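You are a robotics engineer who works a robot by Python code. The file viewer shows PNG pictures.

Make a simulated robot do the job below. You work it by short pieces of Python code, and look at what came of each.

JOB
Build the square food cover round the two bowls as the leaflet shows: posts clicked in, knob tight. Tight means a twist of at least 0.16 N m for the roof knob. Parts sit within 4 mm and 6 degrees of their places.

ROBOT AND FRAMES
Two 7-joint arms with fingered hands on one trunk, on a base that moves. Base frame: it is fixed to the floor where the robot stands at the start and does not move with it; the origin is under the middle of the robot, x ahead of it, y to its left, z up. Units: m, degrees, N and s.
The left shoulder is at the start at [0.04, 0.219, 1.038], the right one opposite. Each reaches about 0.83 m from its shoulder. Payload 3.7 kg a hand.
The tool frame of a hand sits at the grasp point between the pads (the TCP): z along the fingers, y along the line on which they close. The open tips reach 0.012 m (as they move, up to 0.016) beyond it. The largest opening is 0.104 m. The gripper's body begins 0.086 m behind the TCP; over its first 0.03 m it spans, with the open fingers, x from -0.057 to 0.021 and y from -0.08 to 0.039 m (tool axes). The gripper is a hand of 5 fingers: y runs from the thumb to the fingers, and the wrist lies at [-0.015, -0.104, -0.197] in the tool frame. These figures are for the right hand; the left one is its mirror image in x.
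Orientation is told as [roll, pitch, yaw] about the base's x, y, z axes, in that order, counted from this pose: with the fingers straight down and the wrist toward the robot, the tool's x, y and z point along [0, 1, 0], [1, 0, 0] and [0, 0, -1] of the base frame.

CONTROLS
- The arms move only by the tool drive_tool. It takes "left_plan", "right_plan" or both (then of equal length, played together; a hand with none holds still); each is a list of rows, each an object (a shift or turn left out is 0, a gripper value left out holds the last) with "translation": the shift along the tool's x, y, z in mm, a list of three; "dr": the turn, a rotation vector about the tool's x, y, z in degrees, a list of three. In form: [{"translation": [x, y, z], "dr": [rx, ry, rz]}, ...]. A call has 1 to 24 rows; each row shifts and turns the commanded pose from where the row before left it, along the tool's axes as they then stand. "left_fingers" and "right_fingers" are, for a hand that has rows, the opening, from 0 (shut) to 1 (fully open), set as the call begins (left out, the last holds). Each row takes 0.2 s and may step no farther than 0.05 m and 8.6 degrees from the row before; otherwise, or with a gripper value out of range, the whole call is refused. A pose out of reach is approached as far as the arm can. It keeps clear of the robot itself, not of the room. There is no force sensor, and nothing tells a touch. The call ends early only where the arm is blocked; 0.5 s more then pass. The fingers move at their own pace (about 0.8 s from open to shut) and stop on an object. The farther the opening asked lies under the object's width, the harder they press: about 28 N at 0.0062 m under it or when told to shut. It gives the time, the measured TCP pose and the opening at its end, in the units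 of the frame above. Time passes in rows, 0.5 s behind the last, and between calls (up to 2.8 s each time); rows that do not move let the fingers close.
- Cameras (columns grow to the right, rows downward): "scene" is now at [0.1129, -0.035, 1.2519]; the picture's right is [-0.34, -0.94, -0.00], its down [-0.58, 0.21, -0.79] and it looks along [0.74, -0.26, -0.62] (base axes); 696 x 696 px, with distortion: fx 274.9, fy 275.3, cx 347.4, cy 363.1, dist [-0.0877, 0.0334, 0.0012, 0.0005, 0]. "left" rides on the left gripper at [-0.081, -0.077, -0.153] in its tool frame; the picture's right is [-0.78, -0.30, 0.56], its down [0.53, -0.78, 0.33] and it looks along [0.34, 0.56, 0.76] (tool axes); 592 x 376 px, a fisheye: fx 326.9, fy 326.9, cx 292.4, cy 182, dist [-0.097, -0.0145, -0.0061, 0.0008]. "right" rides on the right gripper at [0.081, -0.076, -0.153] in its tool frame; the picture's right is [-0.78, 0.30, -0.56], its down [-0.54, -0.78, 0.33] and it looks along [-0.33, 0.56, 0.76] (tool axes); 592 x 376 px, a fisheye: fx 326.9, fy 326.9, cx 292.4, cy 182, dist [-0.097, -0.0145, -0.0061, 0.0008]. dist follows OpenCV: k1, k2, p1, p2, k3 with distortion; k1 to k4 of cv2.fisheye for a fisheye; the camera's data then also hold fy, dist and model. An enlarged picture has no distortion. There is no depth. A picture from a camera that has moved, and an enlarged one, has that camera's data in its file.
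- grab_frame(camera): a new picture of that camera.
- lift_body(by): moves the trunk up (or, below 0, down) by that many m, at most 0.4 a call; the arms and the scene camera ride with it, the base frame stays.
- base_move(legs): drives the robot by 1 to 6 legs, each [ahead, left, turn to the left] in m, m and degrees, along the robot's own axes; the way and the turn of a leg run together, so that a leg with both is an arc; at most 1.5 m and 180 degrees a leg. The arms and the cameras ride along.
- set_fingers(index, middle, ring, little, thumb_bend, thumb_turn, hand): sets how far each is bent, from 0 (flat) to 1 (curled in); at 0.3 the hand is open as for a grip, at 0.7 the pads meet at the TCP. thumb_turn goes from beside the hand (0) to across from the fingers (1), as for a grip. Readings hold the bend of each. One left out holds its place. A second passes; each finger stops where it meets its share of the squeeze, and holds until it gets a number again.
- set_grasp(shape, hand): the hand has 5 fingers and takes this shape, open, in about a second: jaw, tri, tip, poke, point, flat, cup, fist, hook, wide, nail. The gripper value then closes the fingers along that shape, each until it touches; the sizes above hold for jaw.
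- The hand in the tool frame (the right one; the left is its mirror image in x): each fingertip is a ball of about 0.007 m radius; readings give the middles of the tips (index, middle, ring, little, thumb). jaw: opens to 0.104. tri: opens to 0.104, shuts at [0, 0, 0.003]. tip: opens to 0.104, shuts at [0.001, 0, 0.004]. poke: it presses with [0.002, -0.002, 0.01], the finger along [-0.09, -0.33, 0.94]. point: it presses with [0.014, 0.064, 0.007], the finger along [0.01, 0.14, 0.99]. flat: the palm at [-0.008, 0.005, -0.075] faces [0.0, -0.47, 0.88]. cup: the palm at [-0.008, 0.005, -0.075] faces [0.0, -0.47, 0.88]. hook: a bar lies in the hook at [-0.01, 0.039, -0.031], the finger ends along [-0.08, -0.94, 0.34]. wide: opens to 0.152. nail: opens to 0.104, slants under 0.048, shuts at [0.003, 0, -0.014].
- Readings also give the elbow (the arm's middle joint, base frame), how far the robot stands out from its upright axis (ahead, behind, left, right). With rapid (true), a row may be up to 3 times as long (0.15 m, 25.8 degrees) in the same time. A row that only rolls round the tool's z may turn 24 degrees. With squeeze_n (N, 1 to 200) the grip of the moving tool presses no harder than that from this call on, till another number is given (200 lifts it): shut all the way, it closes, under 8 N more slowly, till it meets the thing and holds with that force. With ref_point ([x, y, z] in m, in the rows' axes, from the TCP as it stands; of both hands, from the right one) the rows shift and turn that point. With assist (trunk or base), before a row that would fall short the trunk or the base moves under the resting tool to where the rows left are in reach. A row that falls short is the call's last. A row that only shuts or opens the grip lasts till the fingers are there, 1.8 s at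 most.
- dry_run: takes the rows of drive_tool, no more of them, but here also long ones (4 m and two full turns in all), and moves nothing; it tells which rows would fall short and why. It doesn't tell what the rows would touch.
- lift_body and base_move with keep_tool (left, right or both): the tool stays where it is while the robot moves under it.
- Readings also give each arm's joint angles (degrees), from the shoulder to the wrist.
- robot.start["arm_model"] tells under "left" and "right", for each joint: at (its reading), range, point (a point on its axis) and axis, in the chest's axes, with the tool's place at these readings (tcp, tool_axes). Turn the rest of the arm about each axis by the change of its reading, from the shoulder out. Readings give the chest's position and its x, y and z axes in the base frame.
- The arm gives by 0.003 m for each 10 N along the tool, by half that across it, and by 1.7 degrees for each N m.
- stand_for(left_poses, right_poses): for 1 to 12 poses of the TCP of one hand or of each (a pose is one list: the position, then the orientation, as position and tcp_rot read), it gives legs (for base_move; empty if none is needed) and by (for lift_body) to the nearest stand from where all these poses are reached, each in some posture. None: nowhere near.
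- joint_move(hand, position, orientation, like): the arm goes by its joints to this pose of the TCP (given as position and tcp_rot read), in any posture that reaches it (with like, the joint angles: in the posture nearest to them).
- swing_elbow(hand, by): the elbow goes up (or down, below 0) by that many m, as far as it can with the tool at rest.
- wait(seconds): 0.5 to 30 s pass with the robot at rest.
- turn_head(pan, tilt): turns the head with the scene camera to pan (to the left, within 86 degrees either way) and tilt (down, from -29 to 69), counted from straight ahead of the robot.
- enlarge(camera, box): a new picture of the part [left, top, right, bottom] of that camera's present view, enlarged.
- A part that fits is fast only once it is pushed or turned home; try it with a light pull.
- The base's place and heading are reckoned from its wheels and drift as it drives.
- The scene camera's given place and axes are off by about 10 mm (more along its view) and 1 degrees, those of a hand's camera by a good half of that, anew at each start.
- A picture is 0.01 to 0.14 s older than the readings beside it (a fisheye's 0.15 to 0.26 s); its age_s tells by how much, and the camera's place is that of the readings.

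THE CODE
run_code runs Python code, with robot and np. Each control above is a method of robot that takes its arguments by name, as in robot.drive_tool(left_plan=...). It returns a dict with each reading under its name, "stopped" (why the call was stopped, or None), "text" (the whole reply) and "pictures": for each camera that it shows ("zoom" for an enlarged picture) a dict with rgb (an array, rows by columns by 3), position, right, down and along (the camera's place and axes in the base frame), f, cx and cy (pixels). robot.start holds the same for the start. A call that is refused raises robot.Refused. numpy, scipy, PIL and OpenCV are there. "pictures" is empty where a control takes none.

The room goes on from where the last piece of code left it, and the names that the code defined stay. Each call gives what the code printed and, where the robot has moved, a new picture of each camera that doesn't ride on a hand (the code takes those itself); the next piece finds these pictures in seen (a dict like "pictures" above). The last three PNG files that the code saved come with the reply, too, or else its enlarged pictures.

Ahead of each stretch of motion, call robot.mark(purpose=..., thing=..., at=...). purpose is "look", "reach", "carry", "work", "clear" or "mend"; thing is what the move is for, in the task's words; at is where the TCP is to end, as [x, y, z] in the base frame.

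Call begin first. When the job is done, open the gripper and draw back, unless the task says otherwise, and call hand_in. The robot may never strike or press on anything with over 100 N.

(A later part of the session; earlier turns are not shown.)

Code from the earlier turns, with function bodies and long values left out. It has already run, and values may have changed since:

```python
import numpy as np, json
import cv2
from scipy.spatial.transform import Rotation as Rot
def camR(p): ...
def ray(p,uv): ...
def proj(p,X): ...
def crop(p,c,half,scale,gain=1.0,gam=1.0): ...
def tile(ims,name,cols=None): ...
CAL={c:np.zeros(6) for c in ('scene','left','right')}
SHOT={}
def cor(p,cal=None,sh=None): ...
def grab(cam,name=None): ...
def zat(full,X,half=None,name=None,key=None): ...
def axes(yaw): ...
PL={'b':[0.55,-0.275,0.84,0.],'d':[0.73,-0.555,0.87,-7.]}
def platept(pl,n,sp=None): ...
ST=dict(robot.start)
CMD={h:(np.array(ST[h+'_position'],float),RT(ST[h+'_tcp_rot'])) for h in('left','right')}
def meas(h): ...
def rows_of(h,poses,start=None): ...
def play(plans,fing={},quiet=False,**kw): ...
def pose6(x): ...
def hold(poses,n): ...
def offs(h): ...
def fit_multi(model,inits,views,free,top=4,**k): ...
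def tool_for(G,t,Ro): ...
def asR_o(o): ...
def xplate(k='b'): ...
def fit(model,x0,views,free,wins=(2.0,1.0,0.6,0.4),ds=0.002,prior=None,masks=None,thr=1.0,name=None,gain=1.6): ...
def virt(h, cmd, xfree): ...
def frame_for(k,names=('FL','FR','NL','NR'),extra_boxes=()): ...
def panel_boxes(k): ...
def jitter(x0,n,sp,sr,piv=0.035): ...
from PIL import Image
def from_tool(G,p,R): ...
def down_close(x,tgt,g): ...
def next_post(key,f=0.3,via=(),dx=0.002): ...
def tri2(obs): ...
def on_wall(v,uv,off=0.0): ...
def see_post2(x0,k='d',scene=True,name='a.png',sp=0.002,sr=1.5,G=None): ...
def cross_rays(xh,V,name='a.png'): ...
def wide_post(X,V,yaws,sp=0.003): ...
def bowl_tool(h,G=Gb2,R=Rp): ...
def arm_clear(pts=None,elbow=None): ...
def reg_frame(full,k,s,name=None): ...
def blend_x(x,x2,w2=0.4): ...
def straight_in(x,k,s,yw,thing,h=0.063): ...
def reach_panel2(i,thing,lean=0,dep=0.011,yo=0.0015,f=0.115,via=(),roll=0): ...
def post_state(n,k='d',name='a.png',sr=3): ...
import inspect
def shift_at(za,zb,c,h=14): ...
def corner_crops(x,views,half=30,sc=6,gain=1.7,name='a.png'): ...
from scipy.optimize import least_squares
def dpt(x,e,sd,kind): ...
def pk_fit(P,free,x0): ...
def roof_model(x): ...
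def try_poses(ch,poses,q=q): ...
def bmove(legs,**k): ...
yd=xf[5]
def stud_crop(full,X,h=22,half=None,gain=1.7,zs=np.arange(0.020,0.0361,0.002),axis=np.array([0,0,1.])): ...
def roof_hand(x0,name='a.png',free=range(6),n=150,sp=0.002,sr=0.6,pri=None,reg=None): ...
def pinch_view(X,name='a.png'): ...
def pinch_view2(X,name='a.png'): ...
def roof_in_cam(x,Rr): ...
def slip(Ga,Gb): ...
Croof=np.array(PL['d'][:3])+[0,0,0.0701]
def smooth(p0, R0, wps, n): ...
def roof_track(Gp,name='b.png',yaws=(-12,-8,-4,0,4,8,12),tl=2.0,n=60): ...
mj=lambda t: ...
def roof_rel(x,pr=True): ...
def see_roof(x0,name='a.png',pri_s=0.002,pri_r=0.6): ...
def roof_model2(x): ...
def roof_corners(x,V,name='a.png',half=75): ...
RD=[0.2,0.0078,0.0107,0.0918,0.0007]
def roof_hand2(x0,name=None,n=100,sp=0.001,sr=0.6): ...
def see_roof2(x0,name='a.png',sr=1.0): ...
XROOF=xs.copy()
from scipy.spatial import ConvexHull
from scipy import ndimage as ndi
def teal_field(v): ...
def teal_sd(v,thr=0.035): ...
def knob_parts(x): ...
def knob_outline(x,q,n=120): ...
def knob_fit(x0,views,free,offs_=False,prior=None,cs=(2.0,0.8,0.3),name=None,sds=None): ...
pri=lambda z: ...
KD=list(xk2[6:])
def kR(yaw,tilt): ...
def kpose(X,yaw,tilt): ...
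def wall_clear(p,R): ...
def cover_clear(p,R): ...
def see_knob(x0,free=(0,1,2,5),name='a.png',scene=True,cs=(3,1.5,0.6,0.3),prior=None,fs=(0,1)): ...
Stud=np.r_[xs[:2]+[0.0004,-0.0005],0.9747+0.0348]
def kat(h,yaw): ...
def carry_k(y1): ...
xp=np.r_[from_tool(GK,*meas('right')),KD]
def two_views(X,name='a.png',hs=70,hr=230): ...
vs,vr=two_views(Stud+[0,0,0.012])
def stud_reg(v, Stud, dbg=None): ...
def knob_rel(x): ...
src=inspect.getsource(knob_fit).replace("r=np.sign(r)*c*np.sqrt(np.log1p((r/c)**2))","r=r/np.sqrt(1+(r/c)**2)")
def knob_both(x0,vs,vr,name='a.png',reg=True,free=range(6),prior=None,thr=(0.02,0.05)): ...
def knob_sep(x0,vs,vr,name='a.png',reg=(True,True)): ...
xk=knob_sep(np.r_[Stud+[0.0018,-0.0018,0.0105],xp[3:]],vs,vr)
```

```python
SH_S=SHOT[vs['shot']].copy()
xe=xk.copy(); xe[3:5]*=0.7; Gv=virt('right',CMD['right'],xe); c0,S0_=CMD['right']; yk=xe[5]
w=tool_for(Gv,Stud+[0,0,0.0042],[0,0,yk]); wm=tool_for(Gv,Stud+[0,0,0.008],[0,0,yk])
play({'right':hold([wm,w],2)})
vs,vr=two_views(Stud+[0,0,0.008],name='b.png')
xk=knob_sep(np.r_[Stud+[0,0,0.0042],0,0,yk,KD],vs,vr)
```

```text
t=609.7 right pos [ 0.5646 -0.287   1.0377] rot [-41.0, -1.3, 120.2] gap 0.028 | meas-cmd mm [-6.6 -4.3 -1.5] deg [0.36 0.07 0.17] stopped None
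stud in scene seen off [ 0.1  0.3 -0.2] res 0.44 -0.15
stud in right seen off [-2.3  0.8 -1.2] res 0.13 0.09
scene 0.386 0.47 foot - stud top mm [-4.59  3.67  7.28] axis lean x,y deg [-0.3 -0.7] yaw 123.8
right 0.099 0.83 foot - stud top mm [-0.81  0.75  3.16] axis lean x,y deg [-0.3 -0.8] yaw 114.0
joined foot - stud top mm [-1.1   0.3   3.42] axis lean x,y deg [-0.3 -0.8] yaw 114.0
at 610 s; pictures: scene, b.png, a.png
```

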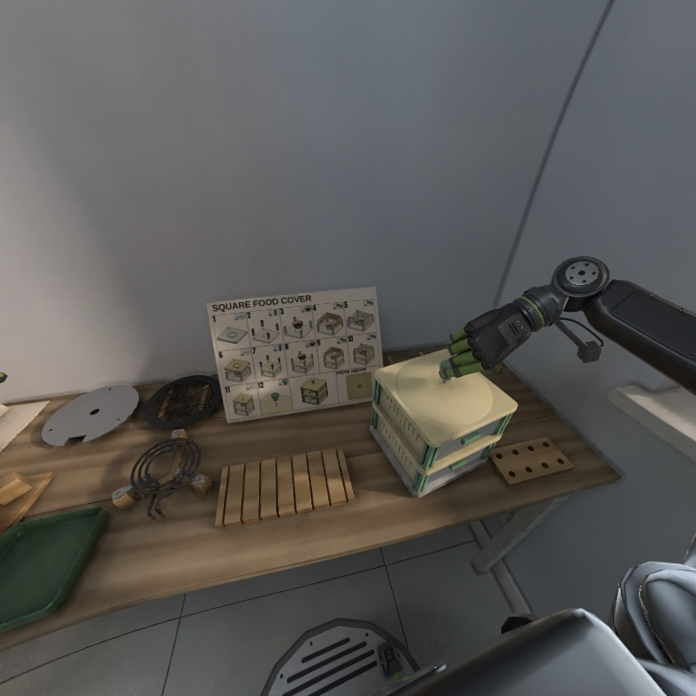

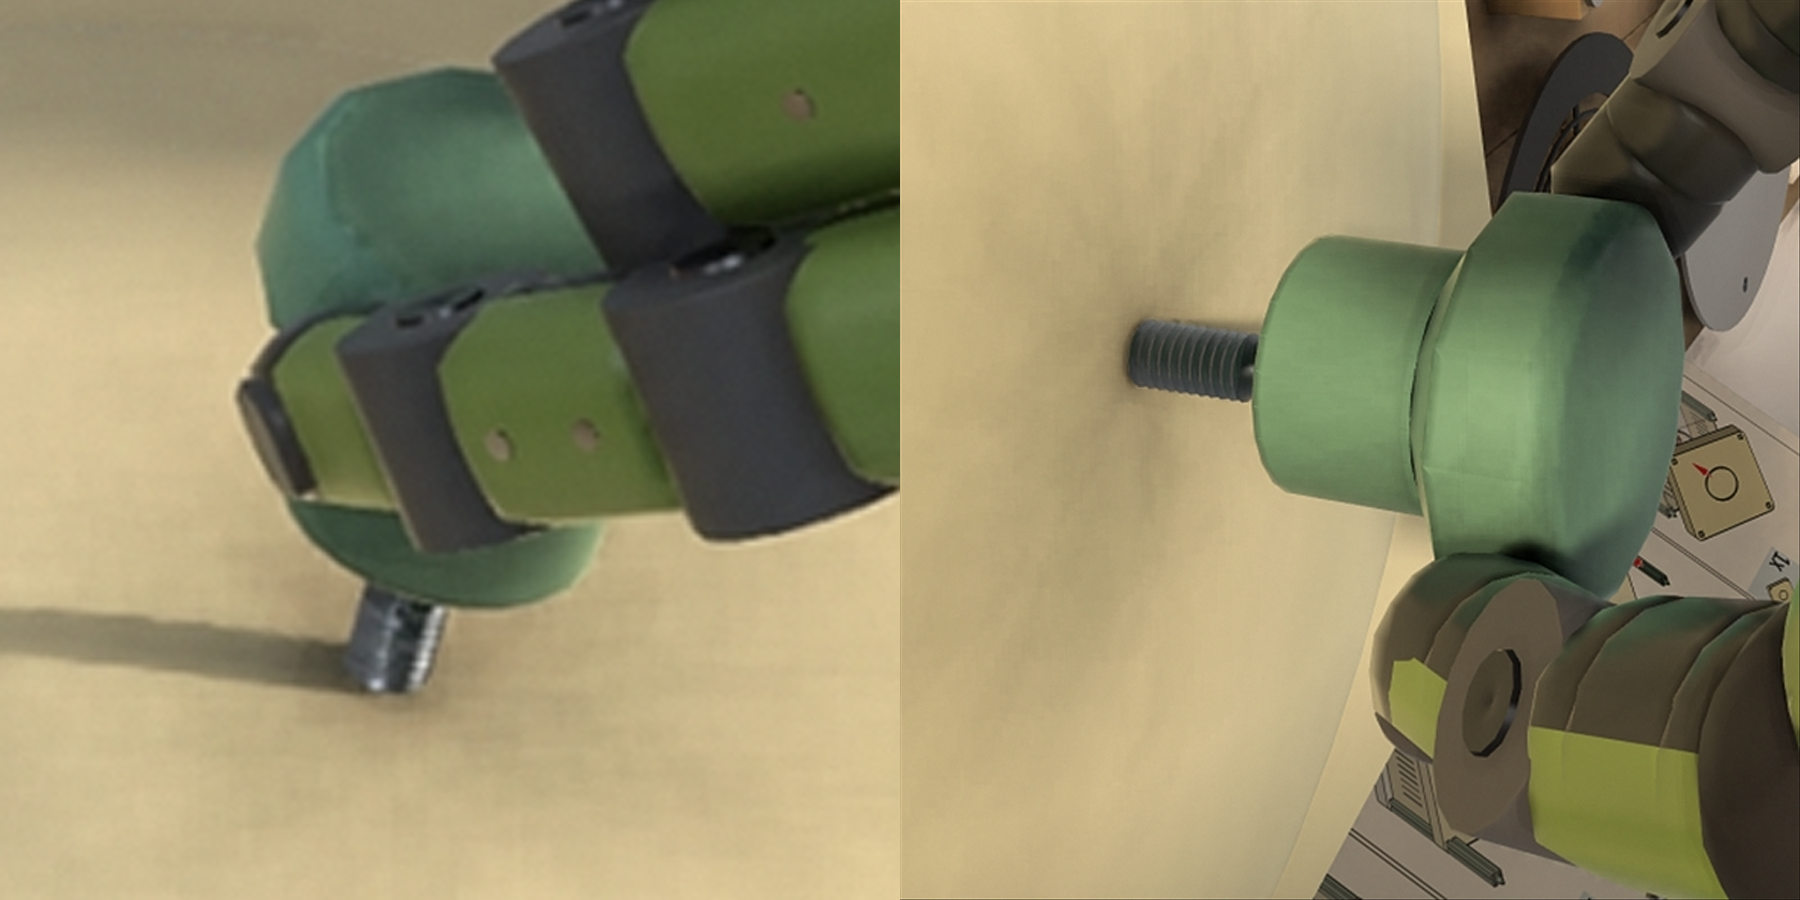

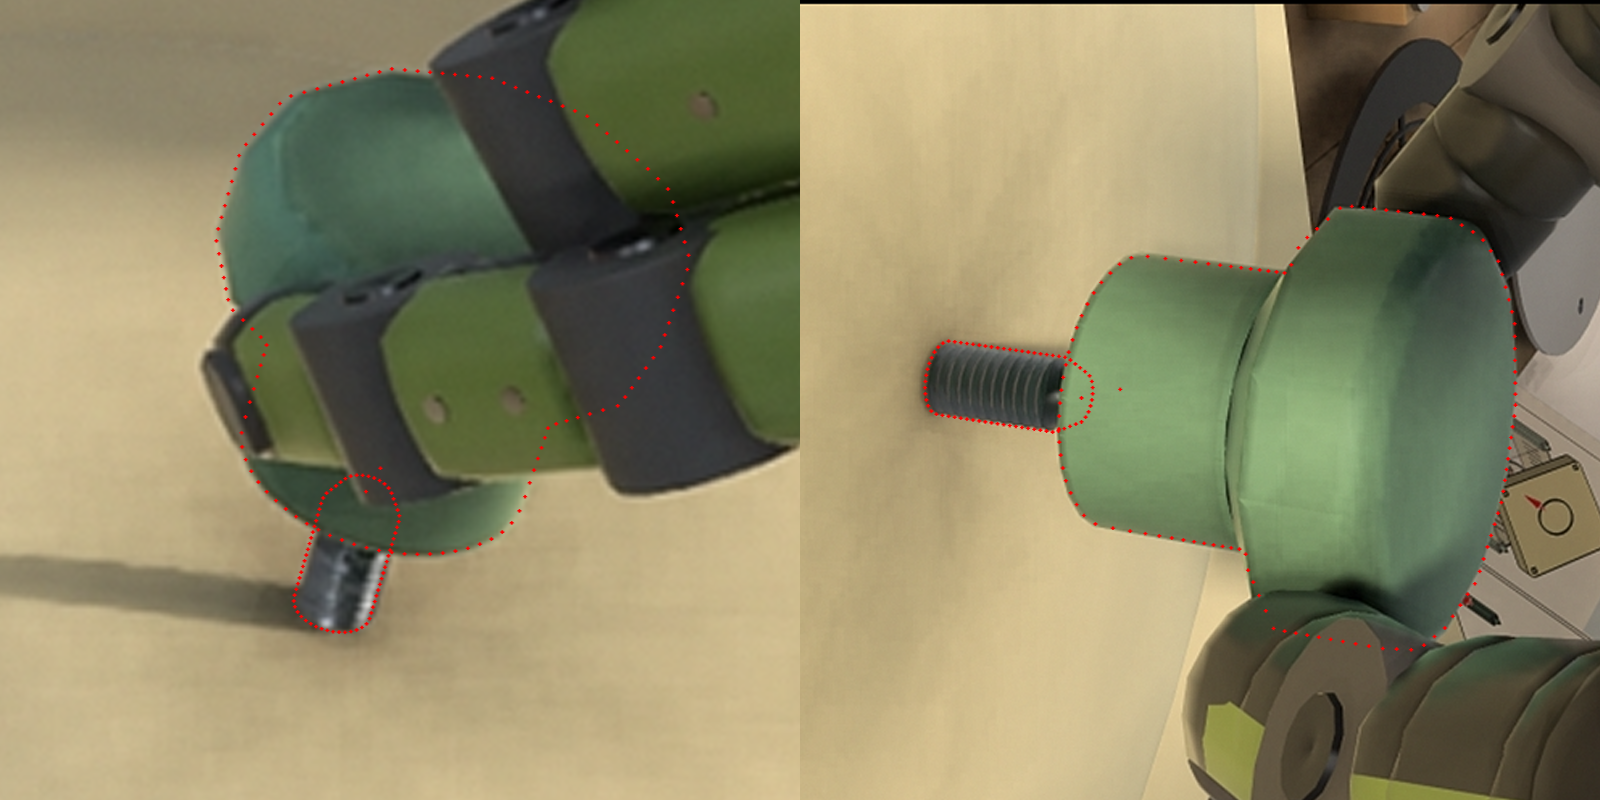

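```python
c0,S0_=CMD['right']; o0=offs('right')[0].copy(); d=np.array([0.0009,-0.0003,0])
play({'right':hold([(c0+d+[0,0,-z],S0_) for z in (0.0015,0.004,0.0065,0.0085)],2)}); print('give',((offs('right')[0]-o0)*1e3).round(1),ST['right_fingertips'][0],ST['right_fingertips'][4])
vs,vr=two_views(Stud+[0,0,0.004],name='b.png'); SHOT[vs['shot']]=SH_S
xk=knob_sep(np.r_[Stud+[0,0,-0.003],0,0,yk,KD],vs,vr,reg=(False,True))
```

```text
t=611.1 right pos [ 0.5671 -0.2867  1.0291] rot [-40.8, -1.3, 120.2] gap 0.028 | meas-cmd mm [-5.  -3.7 -1.6] deg [0.26 0.24 0.17] stopped None
give [ 1.6  0.6 -0.1] [-0.0004, 0.0214, 0.0037] [-0.0002, -0.0224, 0.0024]
stud in right seen off [1.5 1.8 5. ] res 0.2 0.01
scene 0.448 0.47 foot - stud top mm [-4.9   6.    1.51] axis lean x,y deg [-0.6 -0.8] yaw 125.3
right 0.124 0.81 foot - stud top mm [ -2.28   1.6  -10.17] axis lean x,y deg [ 0.9 -0.4] yaw 111.7
joined foot - stud top mm [-1.49  2.66 -9.47] axis lean x,y deg [ 0.9 -0.4] yaw 111.7
at 611 s; pictures: scene, b.png, a.png
```

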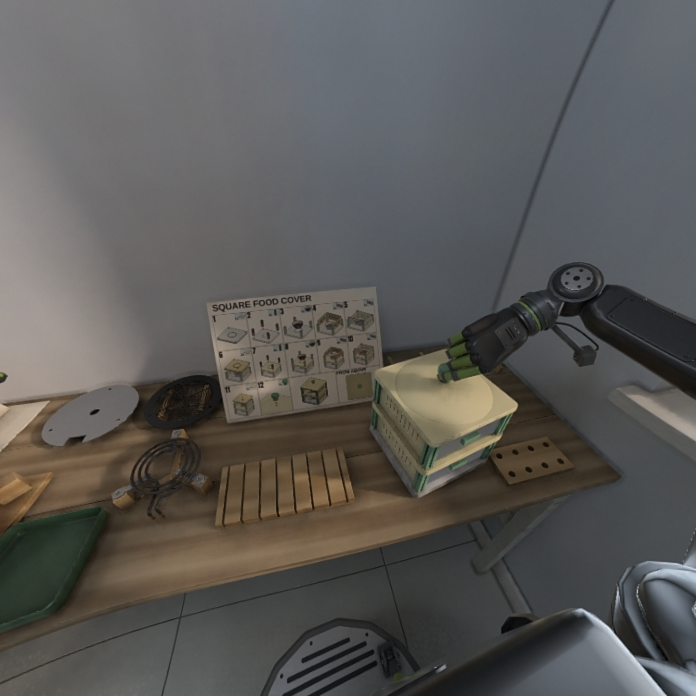

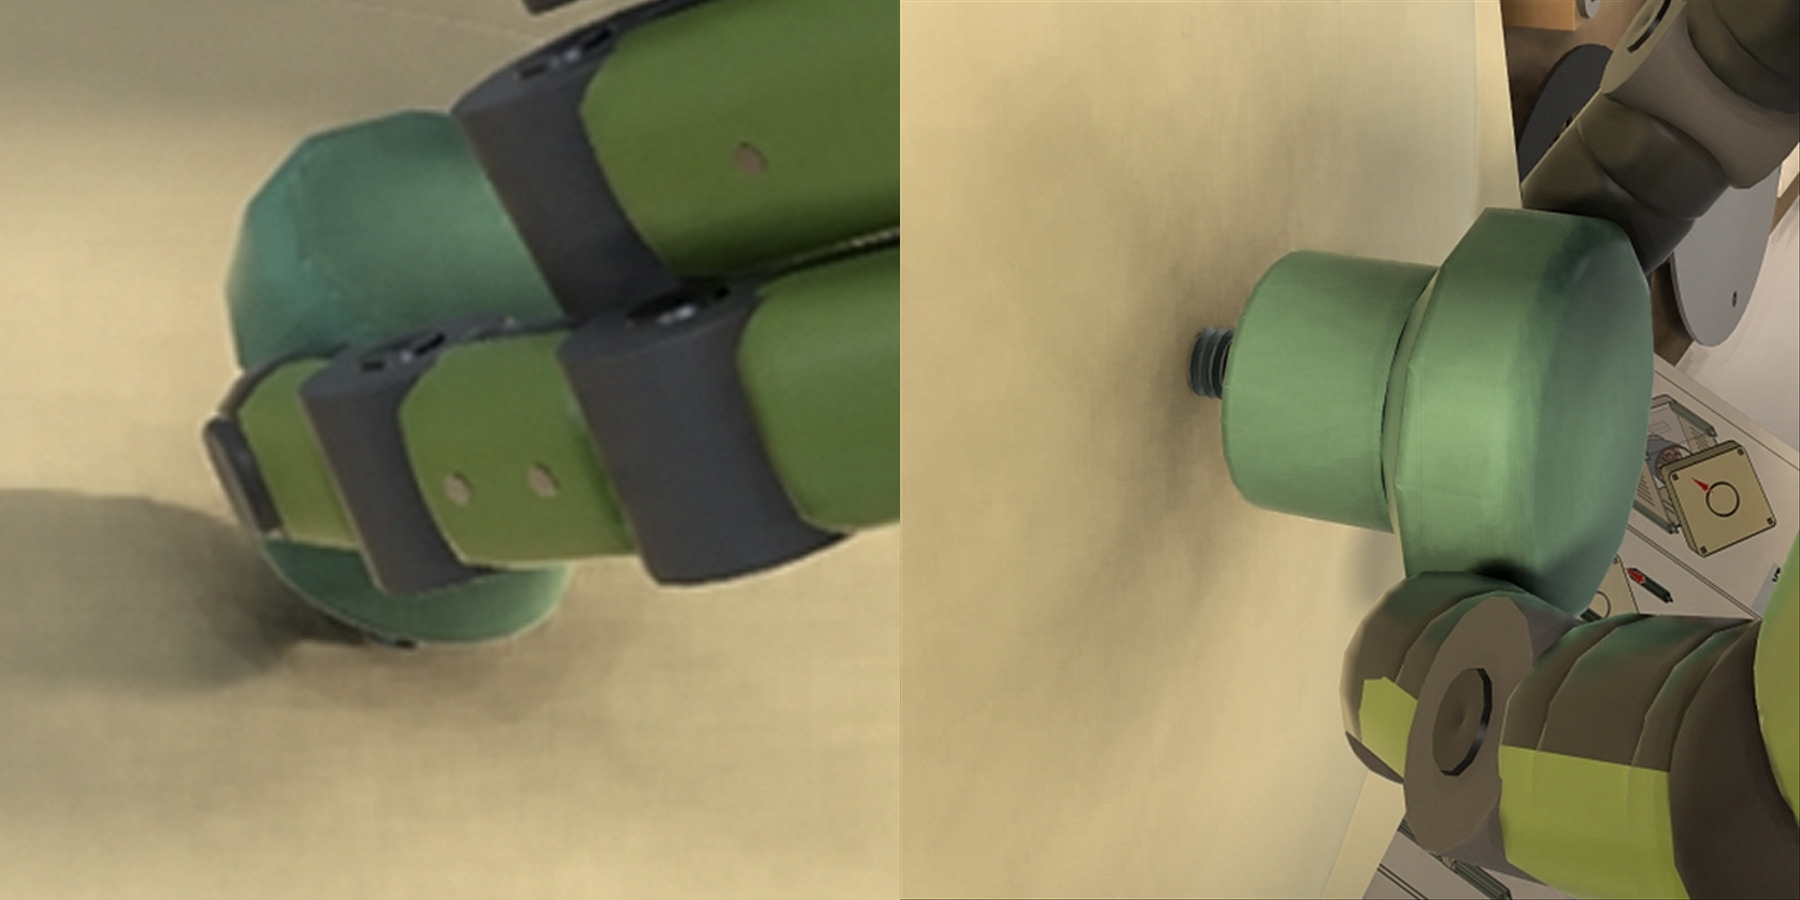

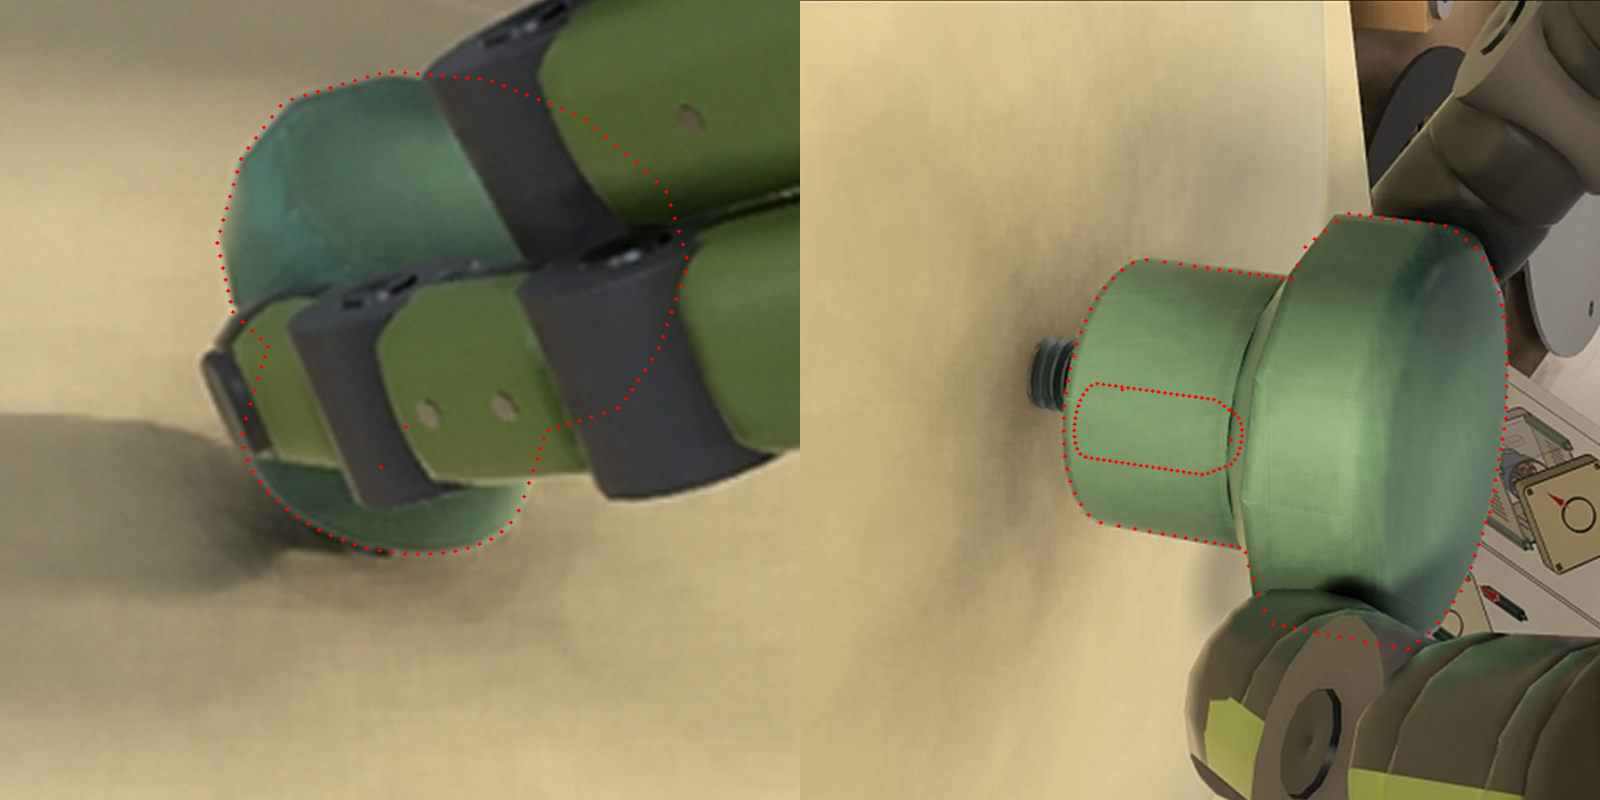

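```python
ZK0=meas('right')[0][2]+0.0052   # TCP height with the foot at the stud's top
c0,S0_=CMD['right']; o1=offs('right')[0].copy(); d=np.array([-0.0006,-0.0003,0])
play({'right':hold([(c0+d+[0,0,-z],S0_) for z in (0.002,0.004,0.0055)],2)}); print('give',((offs('right')[0]-o1)*1e3).round(1),'depth',round((ZK0-meas('right')[0][2])*1e3,1),ST['right_fingertips'][0],ST['right_fingertips'][4])
vs,vr=two_views(Stud+[0,0,0.004],name='b.png'); SHOT[vs['shot']]=SH_S
xk=knob_sep(np.r_[Stud+[0,0,-0.009],0,0,yk,KD],vs,vr,reg=(False,False),name=None)
```

```text
t=612.2 right pos [ 0.5642 -0.2899  1.0251] rot [-40.8, -1.3, 120.1] gap 0.029 | meas-cmd mm [-7.3 -6.6 -0.1] deg [0.26 0.24 0.07] stopped None
give [-2.3 -2.9  1.5] depth 9.2 [-0.0004, 0.0214, 0.0037] [-0.0002, -0.0224, 0.0024]
scene 0.577 0.45 foot - stud top mm [-5.34  4.23 -3.21] axis lean x,y deg [ 0.2 -0.4] yaw 118.7
right 0.119 0.85 foot - stud top mm [-3.2   3.77 -8.59] axis lean x,y deg [0.7 0.4] yaw 135.3
joined foot - stud top mm [-3.83  2.75 -7.55] axis lean x,y deg [0.7 0.4] yaw 135.3
at 612 s; pictures: scene, b.png
```

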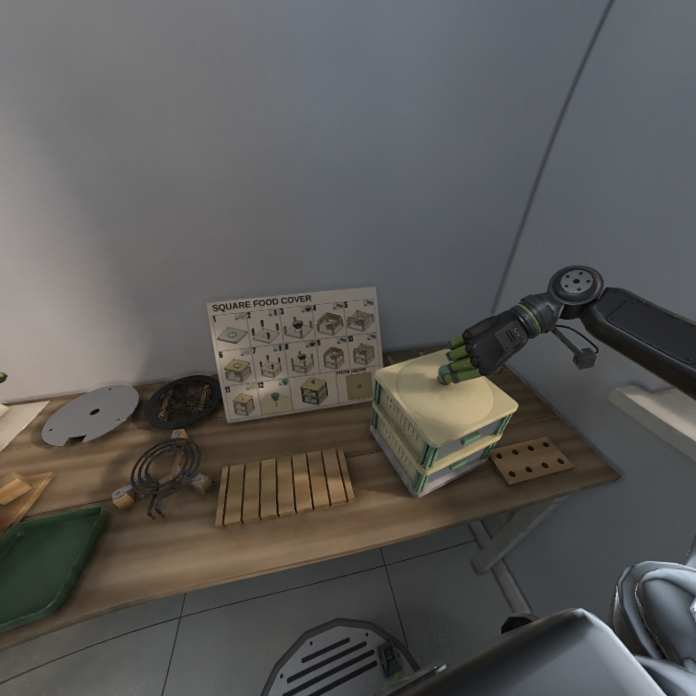

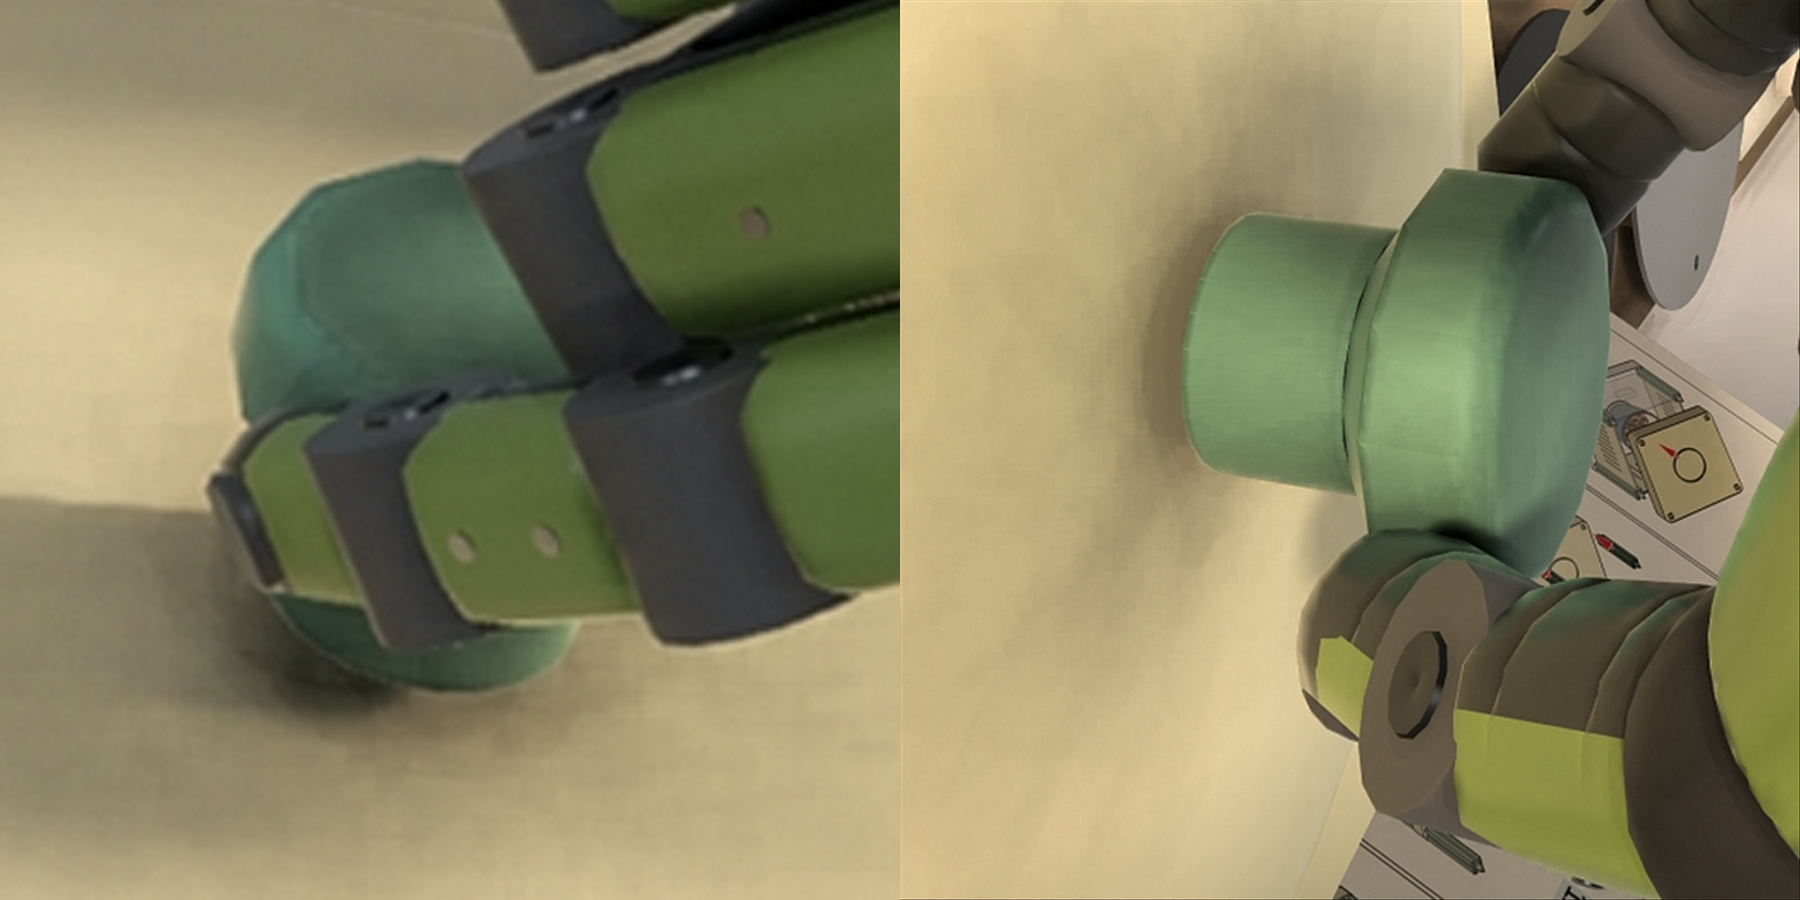

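```python
def knob_state(name='a.png',g0=0.002,full=True):
    global XROOF
    S=grab('scene'); SHOT.pop(S['shot'],None); x0=np.r_[XROOF[:6],RD]
    V=[zat(S,platept(PL['d'],n)+[0,0,0.04]) for n in('NL','NR','FL')]+[zat(S,x0[:3]+[0.02,-0.01,0.02])]
    xs,info=fit_multi(roof_model2,jitter(x0,120,0.0008,0.3,0.01),V,range(6),wins=(1.5,0.8,0.5,0.3),thr=0.8,top=3); XROOF=xs.copy()
    fm=frame_for('d',names=('NL','NR','FL'),extra_boxes=panel_boxes('d')+[((-0.1,-0.1,0.0701),(0.1,0.1,0.1))]); xf0=xplate('d')[:6]
    xf,i2=fit(fm,xf0,V[:3],range(6),wins=(2,1,0.6,0.4))
    print('roof-ref',((xs[:3]-Croof)*1e3).round(1),(xs[3:6]-[0,0,yd]).round(2),info['med'],'| deck-ref',((xf[:3]-xf0[:3])*1e3).round(1),(xf[3:6]-xf0[3:6]).round(2),i2['med'])
    foot=xs[:3]+pose6(xs)[0]@[0,0,0.0223]; v=V[3]; sd=[teal_sd(v,0.0)]; best=None; q=cor(v); dv=foot-q['position']; dv/=np.linalg.norm(dv); lat=np.cross(dv,[0,0,1.]); lat/=np.linalg.norm(lat); fw=np.cross([0,0,1.],lat)
    for a in (0,7.5,15,22.5):
        x,inf=knob_fit(np.r_[foot+[0,0,g0],0,0,a,KD],[v],[0,1,2,5],sds=sd,cs=(1.2,0.6,0.3),prior=lambda z:[(z[:3]-foot)@fw/0.00002])
        if best is None or inf['inl']-inf['med']>best[1]['inl']-best[1]['med']: best=(x,inf)
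    x,inf=best; print('knob gap mm',round((x[2]-foot[2])*1e3,2),'sideways',round((x[:3]-foot)@lat*1e3,2),'yaw mod 30',round(x[5]%30,1),inf['med'],inf['inl'])
    if name:
        c=proj(q,x[:3]+[0,0,0.012]); h=75; im=np.ascontiguousarray(crop(v,c,h,400/h,1.25))
        for u in (knob_outline(x,q)-c+h)*400/h: cv2.circle(im,(int(u[0]*16),int(u[1]*16)),20,(255,0,0),-1,cv2.LINE_AA,4)
        Rr=grab('right'); vr=zat(Rr,foot+[0,0,0.015],55); tile([im,crop(vr,(296,296),296,800/592,1.2)],name)
    return x
xk=knob_state(name=None)
c0,S0_=CMD['right']; o1=offs('right')[0].copy()
play({'right':hold([(c0+[0,0,-z],S0_) for z in (0.0012,0.0024)],1)}); print('give',((offs('right')[0]-o1)*1e3).round(1),ST['right_fingertips'][0],ST['right_fingertips'][4])
xk=knob_state()
```

```text
roof-ref [-1.1  0.6  0.9] [-0.    0.08  0.09] 0.072 | deck-ref [-0.3  0.6  0.9] [ 0.03 -0.1   0.09] 0.112
knob gap mm 3.16 sideways -0.16 yaw mod 30 2.4 0.821 0.34
t=612.9 right pos [ 0.5651 -0.289   1.0253] rot [-41.1, -1.3, 120.1] gap 0.0291 | meas-cmd mm [-6.4 -5.7  2.5] deg [ 0.41 -0.02  0.07] stopped None
give [0.9 0.9 2.6] [-0.0004, 0.0214, 0.0037] [-0.0018, -0.0213, 0.0031]
roof-ref [-1.1  0.6  0.9] [-0.04  0.12  0.08] 0.062 | deck-ref [-0.5  0.6  1. ] [0.04 0.01 0.06] 0.101
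knob gap mm 2.68 sideways -0.16 yaw mod 30 27.0 0.727 0.33
at 613 s; pictures: scene, a.png
```

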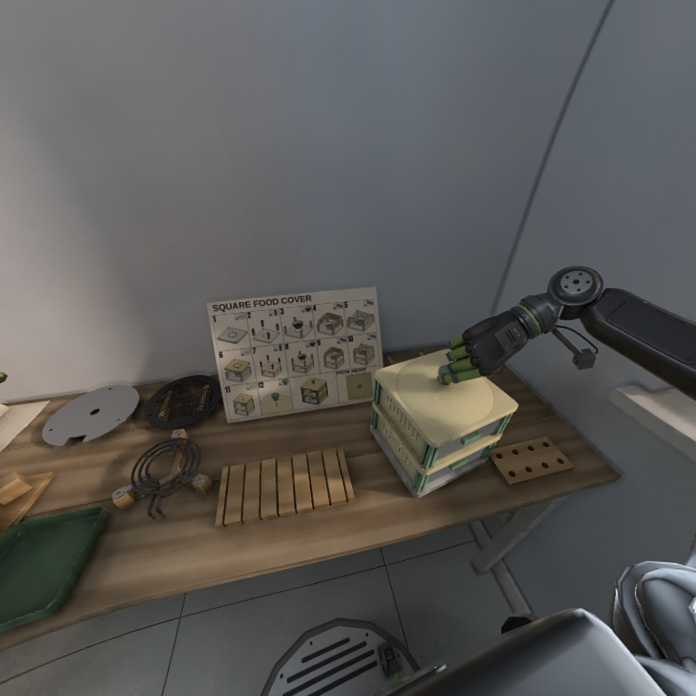

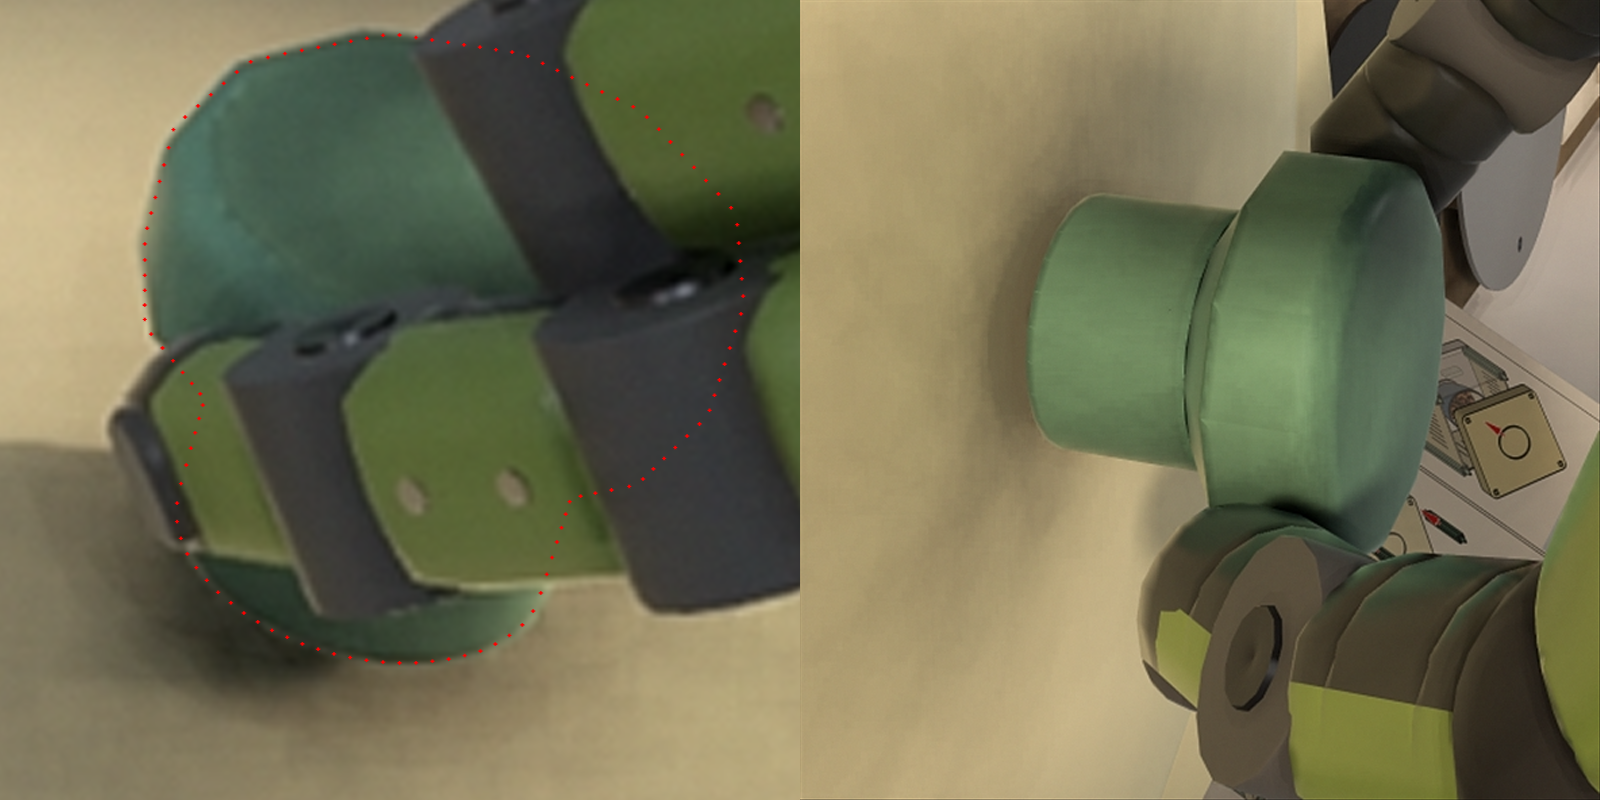

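```python
def turn(deg,m,dz=0.0,comp=(0,0),step=8.0,n_hold=1,**kw):
    # clockwise by deg about the upright axis through the tool point m
    c0,S0_=CMD['right']; piv=c0+S0_@np.array(m); n=int(np.ceil(abs(deg)/step))+(1 if abs(deg)>2*step else 0); w=np.ones(n)
    if abs(deg)>2*step: w[0]=w[-1]=0.5
    s=np.cumsum(w)/w.sum(); ps_=[]
    for t in s:
        Rz=asR_o([0,0,-deg*t]); ps_.append((piv+Rz@(c0-piv)+np.r_[np.array(comp)*t,dz*t],Rz@S0_))
    r=robot.dry_run(right_plan=rows_of('right',ps_[:24]))
    if 'every row is in reach' not in r['text']: print(r['text']); return None
    r=play({'right':hold(ps_,n_hold)},**kw); t=ST['right_fingertips']; print(t[0],t[1],t[4],ST['right_joint angles']); return r
robot.mark(purpose='work',thing='knob',at=[float(v) for v in meas('right')[0]-[0,0,0.0027]])
MK=[0.0008,0.0002,0.0036]
turn(60,MK,dz=0.0005,comp=(0.0007,0.0004))
xk=knob_state()
```

```text
t=615.1 right pos [ 0.5653 -0.2858  1.0236] rot [-41.0, -0.9, 60.4] gap 0.0298 | meas-cmd mm [-6.6 -4.7  0.3] deg [-0.11 -0.08  0.37] stopped None
[0.0001, 0.02, 0.0038] [-0.009, -0.0032, -0.0584] [0.0, -0.0224, 0.0019] [60.3, 97.5, -49.7, 136.2, 77.0, -45.3, -25.2]
roof-ref [-1.   0.6  0.8] [-0.05  0.12  0.06] 0.053 | deck-ref [-0.5  0.6  1. ] [0.04 0.03 0.04] 0.095
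knob gap mm 2.63 sideways 0.12 yaw mod 30 13.8 0.781 0.29
at 615 s; pictures: scene, a.png
```

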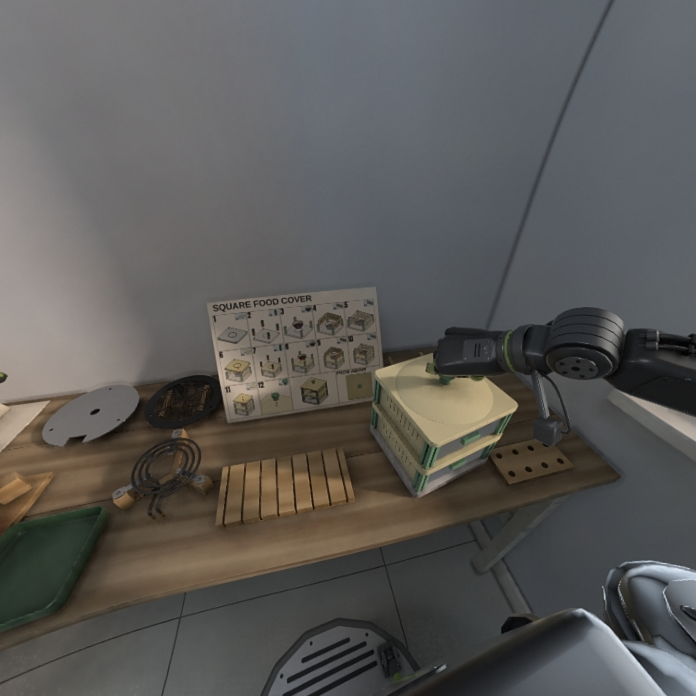

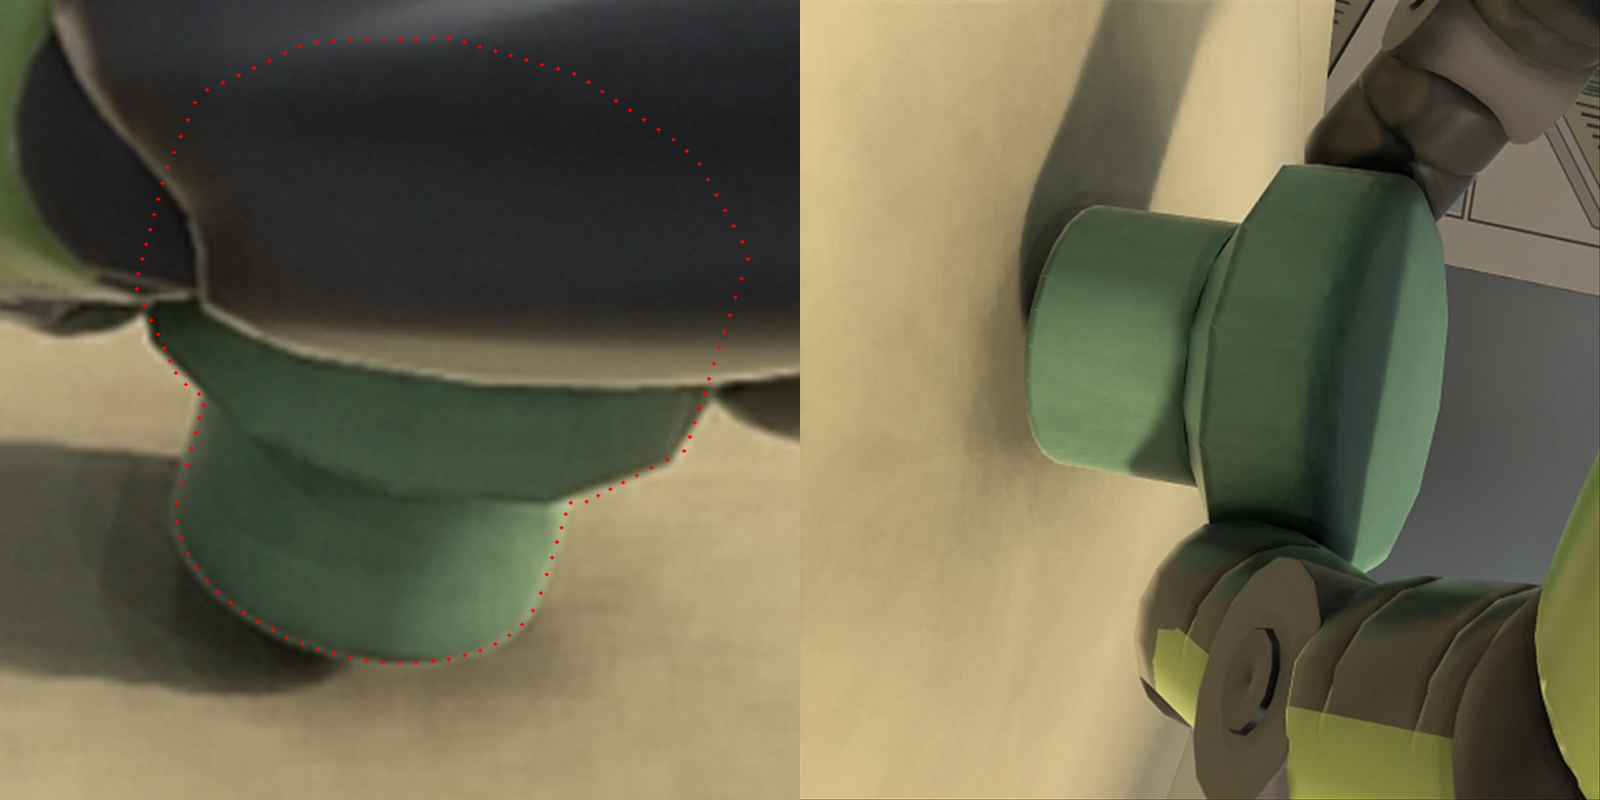

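```python
import inspect
x=knob_state('a.png')
print(ST['right_fingertips'],ST['right_opening'] if 'right_opening' in ST else [k for k in ST])
print(CMD['right'][0], meas('right')[0])
S=grab('scene'); Image.fromarray(S['rgb']).save('b.png')
```

```text
roof-ref [-1.   0.6  0.8] [-0.06  0.12  0.06] 0.055 | deck-ref [-0.5  0.6  1. ] [0.04 0.03 0.04] 0.097
knob gap mm 2.63 sideways 0.13 yaw mod 30 1.6 0.812 0.33
[[0.0001, 0.02, 0.0038], [-0.009, -0.0032, -0.0584], [-0.0258, -0.0041, -0.066], [-0.0374, -0.0052, -0.0705], [0.0, -0.0224, 0.0019]] ['stopped', 'text', 'clock', 'left_position', 'left_tcp_rot', 'left_finger_gap', 'left_shape', 'left_bend', 'left_fingertips', 'left_joint angles', 'left_elbow', 'right_position', 'right_tcp_rot', 'right_finger_gap', 'right_shape', 'right_bend', 'right_fingertips', 'right_joint angles', 'right_elbow', 'trunk travel left (down, up)', 'robot x, y, heading', 'stands out', 'chest position', 'chest axes', 'head pan, tilt', 'pictures', 'arm_model', "left joints allow a turn about the tool's z of", "right joints allow a turn about the tool's z of"]
[ 0.5719 -0.2811  1.0233] [ 0.5653 -0.2858  1.0236]
at 615 s; pictures: a.png, b.png
```

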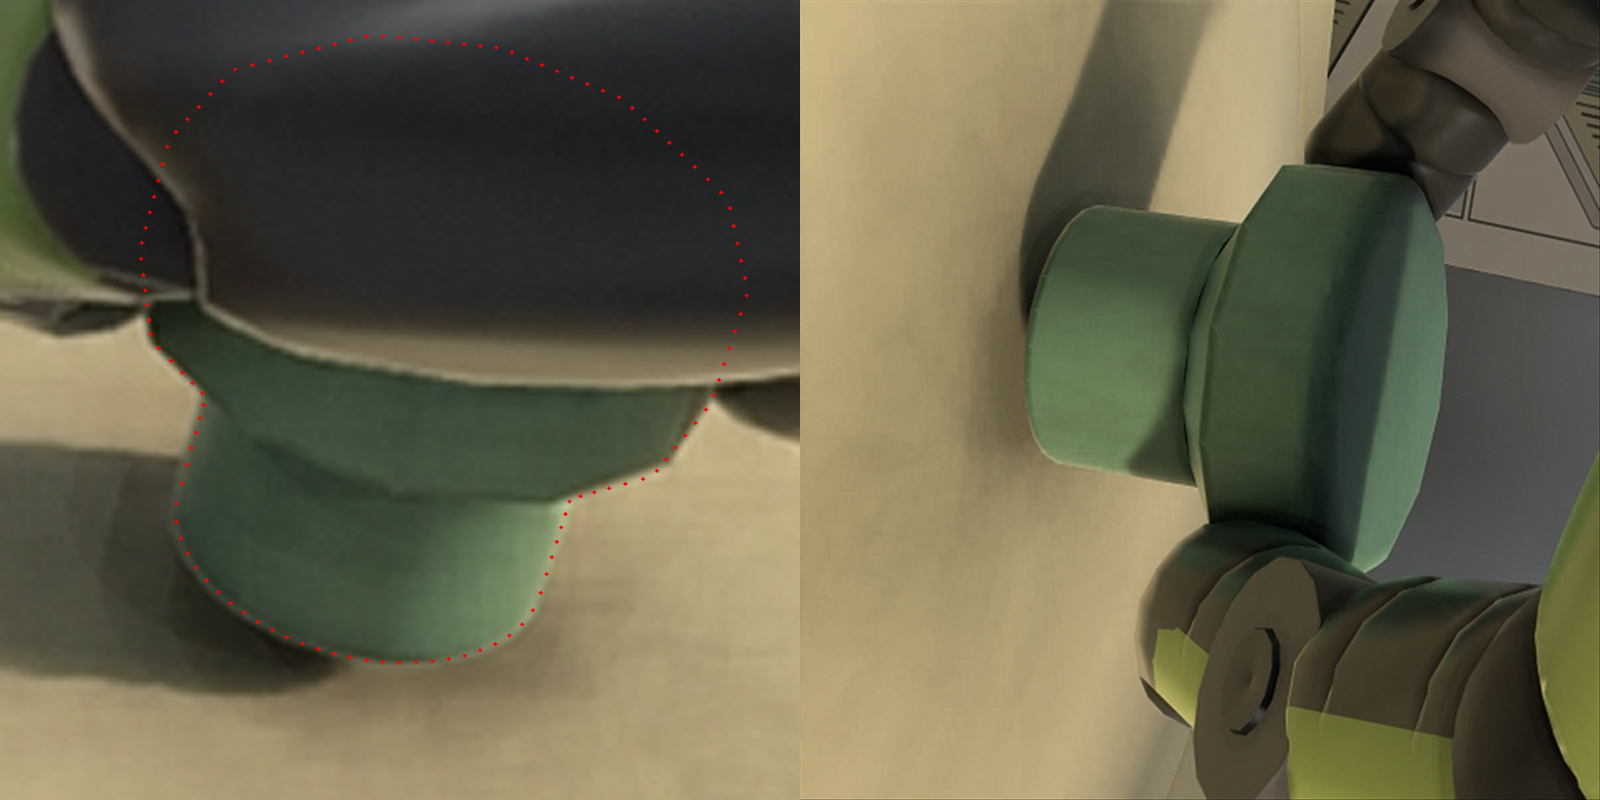

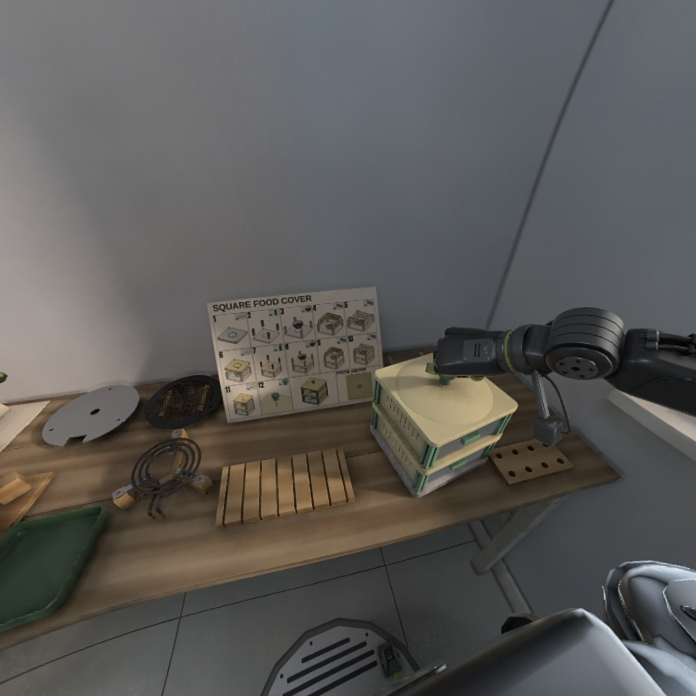

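```python
Xk=np.array([0.5695,-0.2884,1.0215])
for yw in (60,40,20,0,-20,-40):
    p,R=kpose(Xk,yw,40); print(yw,cover_clear(p,R),wall_clear(p,R))
print('vertical')
for yw in (150,130,90,45,0,-45,-80,-100):
    p,R=kpose(Xk,yw,0); print(yw,cover_clear(p,R),wall_clear(p,R))
print(ST["right joints allow a turn about the tool's z of"], ST['right_elbow'], ST['chest position'])
am=robot.start['arm_model']['right']; print([j['range'] for j in am['joints']] if 'joints' in am else am)
```

```text
60 0.018 (np.float64(0.307), np.float64(0.312), np.float64(0.244))
40 0.018 (np.float64(0.332), np.float64(0.321), np.float64(0.244))
20 0.018 (np.float64(0.349), np.float64(0.337), np.float64(0.244))
0 0.018 (np.float64(0.371), np.float64(0.357), np.float64(0.244))
-20 0.018 (np.float64(0.365), np.float64(0.35), np.float64(0.244))
-40 0.018 (np.float64(0.352), np.float64(0.339), np.float64(0.244))
vertical
150 0.016 (np.float64(0.335), np.float64(0.32), np.float64(0.261))
130 0.016 (np.float64(0.316), np.float64(0.306), np.float64(0.261))
90 0.016 (np.float64(0.259), np.float64(0.3), np.float64(0.261))
45 0.016 (np.float64(0.244), np.float64(0.281), np.float64(0.261))
0 0.016 (np.float64(0.313), np.float64(0.304), np.float64(0.261))
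-45 0.016 (np.float64(0.315), np.float64(0.295), np.float64(0.261))
-80 0.016 (np.float64(0.329), np.float64(0.308), np.float64(0.261))
-100 0.016 (np.float64(0.342), np.float64(0.321), np.float64(0.261))
[20.0, -210.0] [0.1763, -0.4967, 1.1531] [0.1517, 0.0413, 1.1288]
{'at': [23.05, 107.75, 27.83, 121.58, -68.53, 91.78, -141.72], 'range': [[-66.0, 170.0], [-23.0, 147.0], [-147.0, 147.0], [2.0, 144.0], [-164.0, 164.0], [-115.0, 115.0], [-172.0, 172.0]], 'point': [[0.0395, -0.1489, 0.0009], [0.0395, -0.2174, 0.001], [0.0282, -0.308, 0.0278], [0.0144, -0.5165, 0.1056], [0.076, -0.473, 0.1647], [0.1969, -0.3494, 0.2634], [0.23, -0.3495, 0.2195]], 'axis': [[0.0, -1.0, 0.0017], [-0.92, -0.0007, -0.3919], [-0.1195, -0.9519, 0.2821], [-0.7596, 0.2706, 0.5914], [0.6072, 0.6209, 0.4958], [-0.495, 0.7837, -0.3753], [0.6024, -0.0018, -0.7982]], 'slides': [False, False, False, False, False, False, False], 'tcp': [0.3014, -0.3349, 0.0662], 'tool_axes': [[-0.0005, 1.0, -0.0027], [1.0, 0.0005, 0.0007], [0.0007, -0.0027, -1.0]]}
at 615 s; pictures: none, as the robot has not moved
```

```python
robot.mark(purpose='work',thing='roof knob',at=[0.567,-0.288,1.022])
r=turn(80,MK,dz=-0.0006,comp=(0.0009,0.0005),n_hold=2)
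x=knob_state('a.png')
print('mid of tips',from_tool(np.array(MK)) if False else meas('right')[0]+meas('right')[1]@np.array(MK))
```

```text
t=617.8 right pos [ 0.5681 -0.2843  1.023 ] rot [-40.9, -1.2, -19.8] gap 0.0282 | meas-cmd mm [-6.7 -4.8  0.3] deg [-0.1  -0.22  0.17] stopped None
[-0.0001, 0.0208, 0.004] [-0.009, -0.0032, -0.0584] [-0.0013, -0.0223, 0.003] [116.1, 49.0, -110.0, 124.3, 62.1, -115.6, 70.4]
roof-ref [-0.2  1.8  0.8] [-0.06  0.07 -0.12] 0.076 | deck-ref [0.1 0.6 0.7] [-0.07  0.04  0.01] 0.132
knob gap mm 3.01 sideways 0.32 yaw mod 30 18.8 0.58 0.35
mid of tips [ 0.5678 -0.286   1.0198]
at 618 s; pictures: scene, a.png
```

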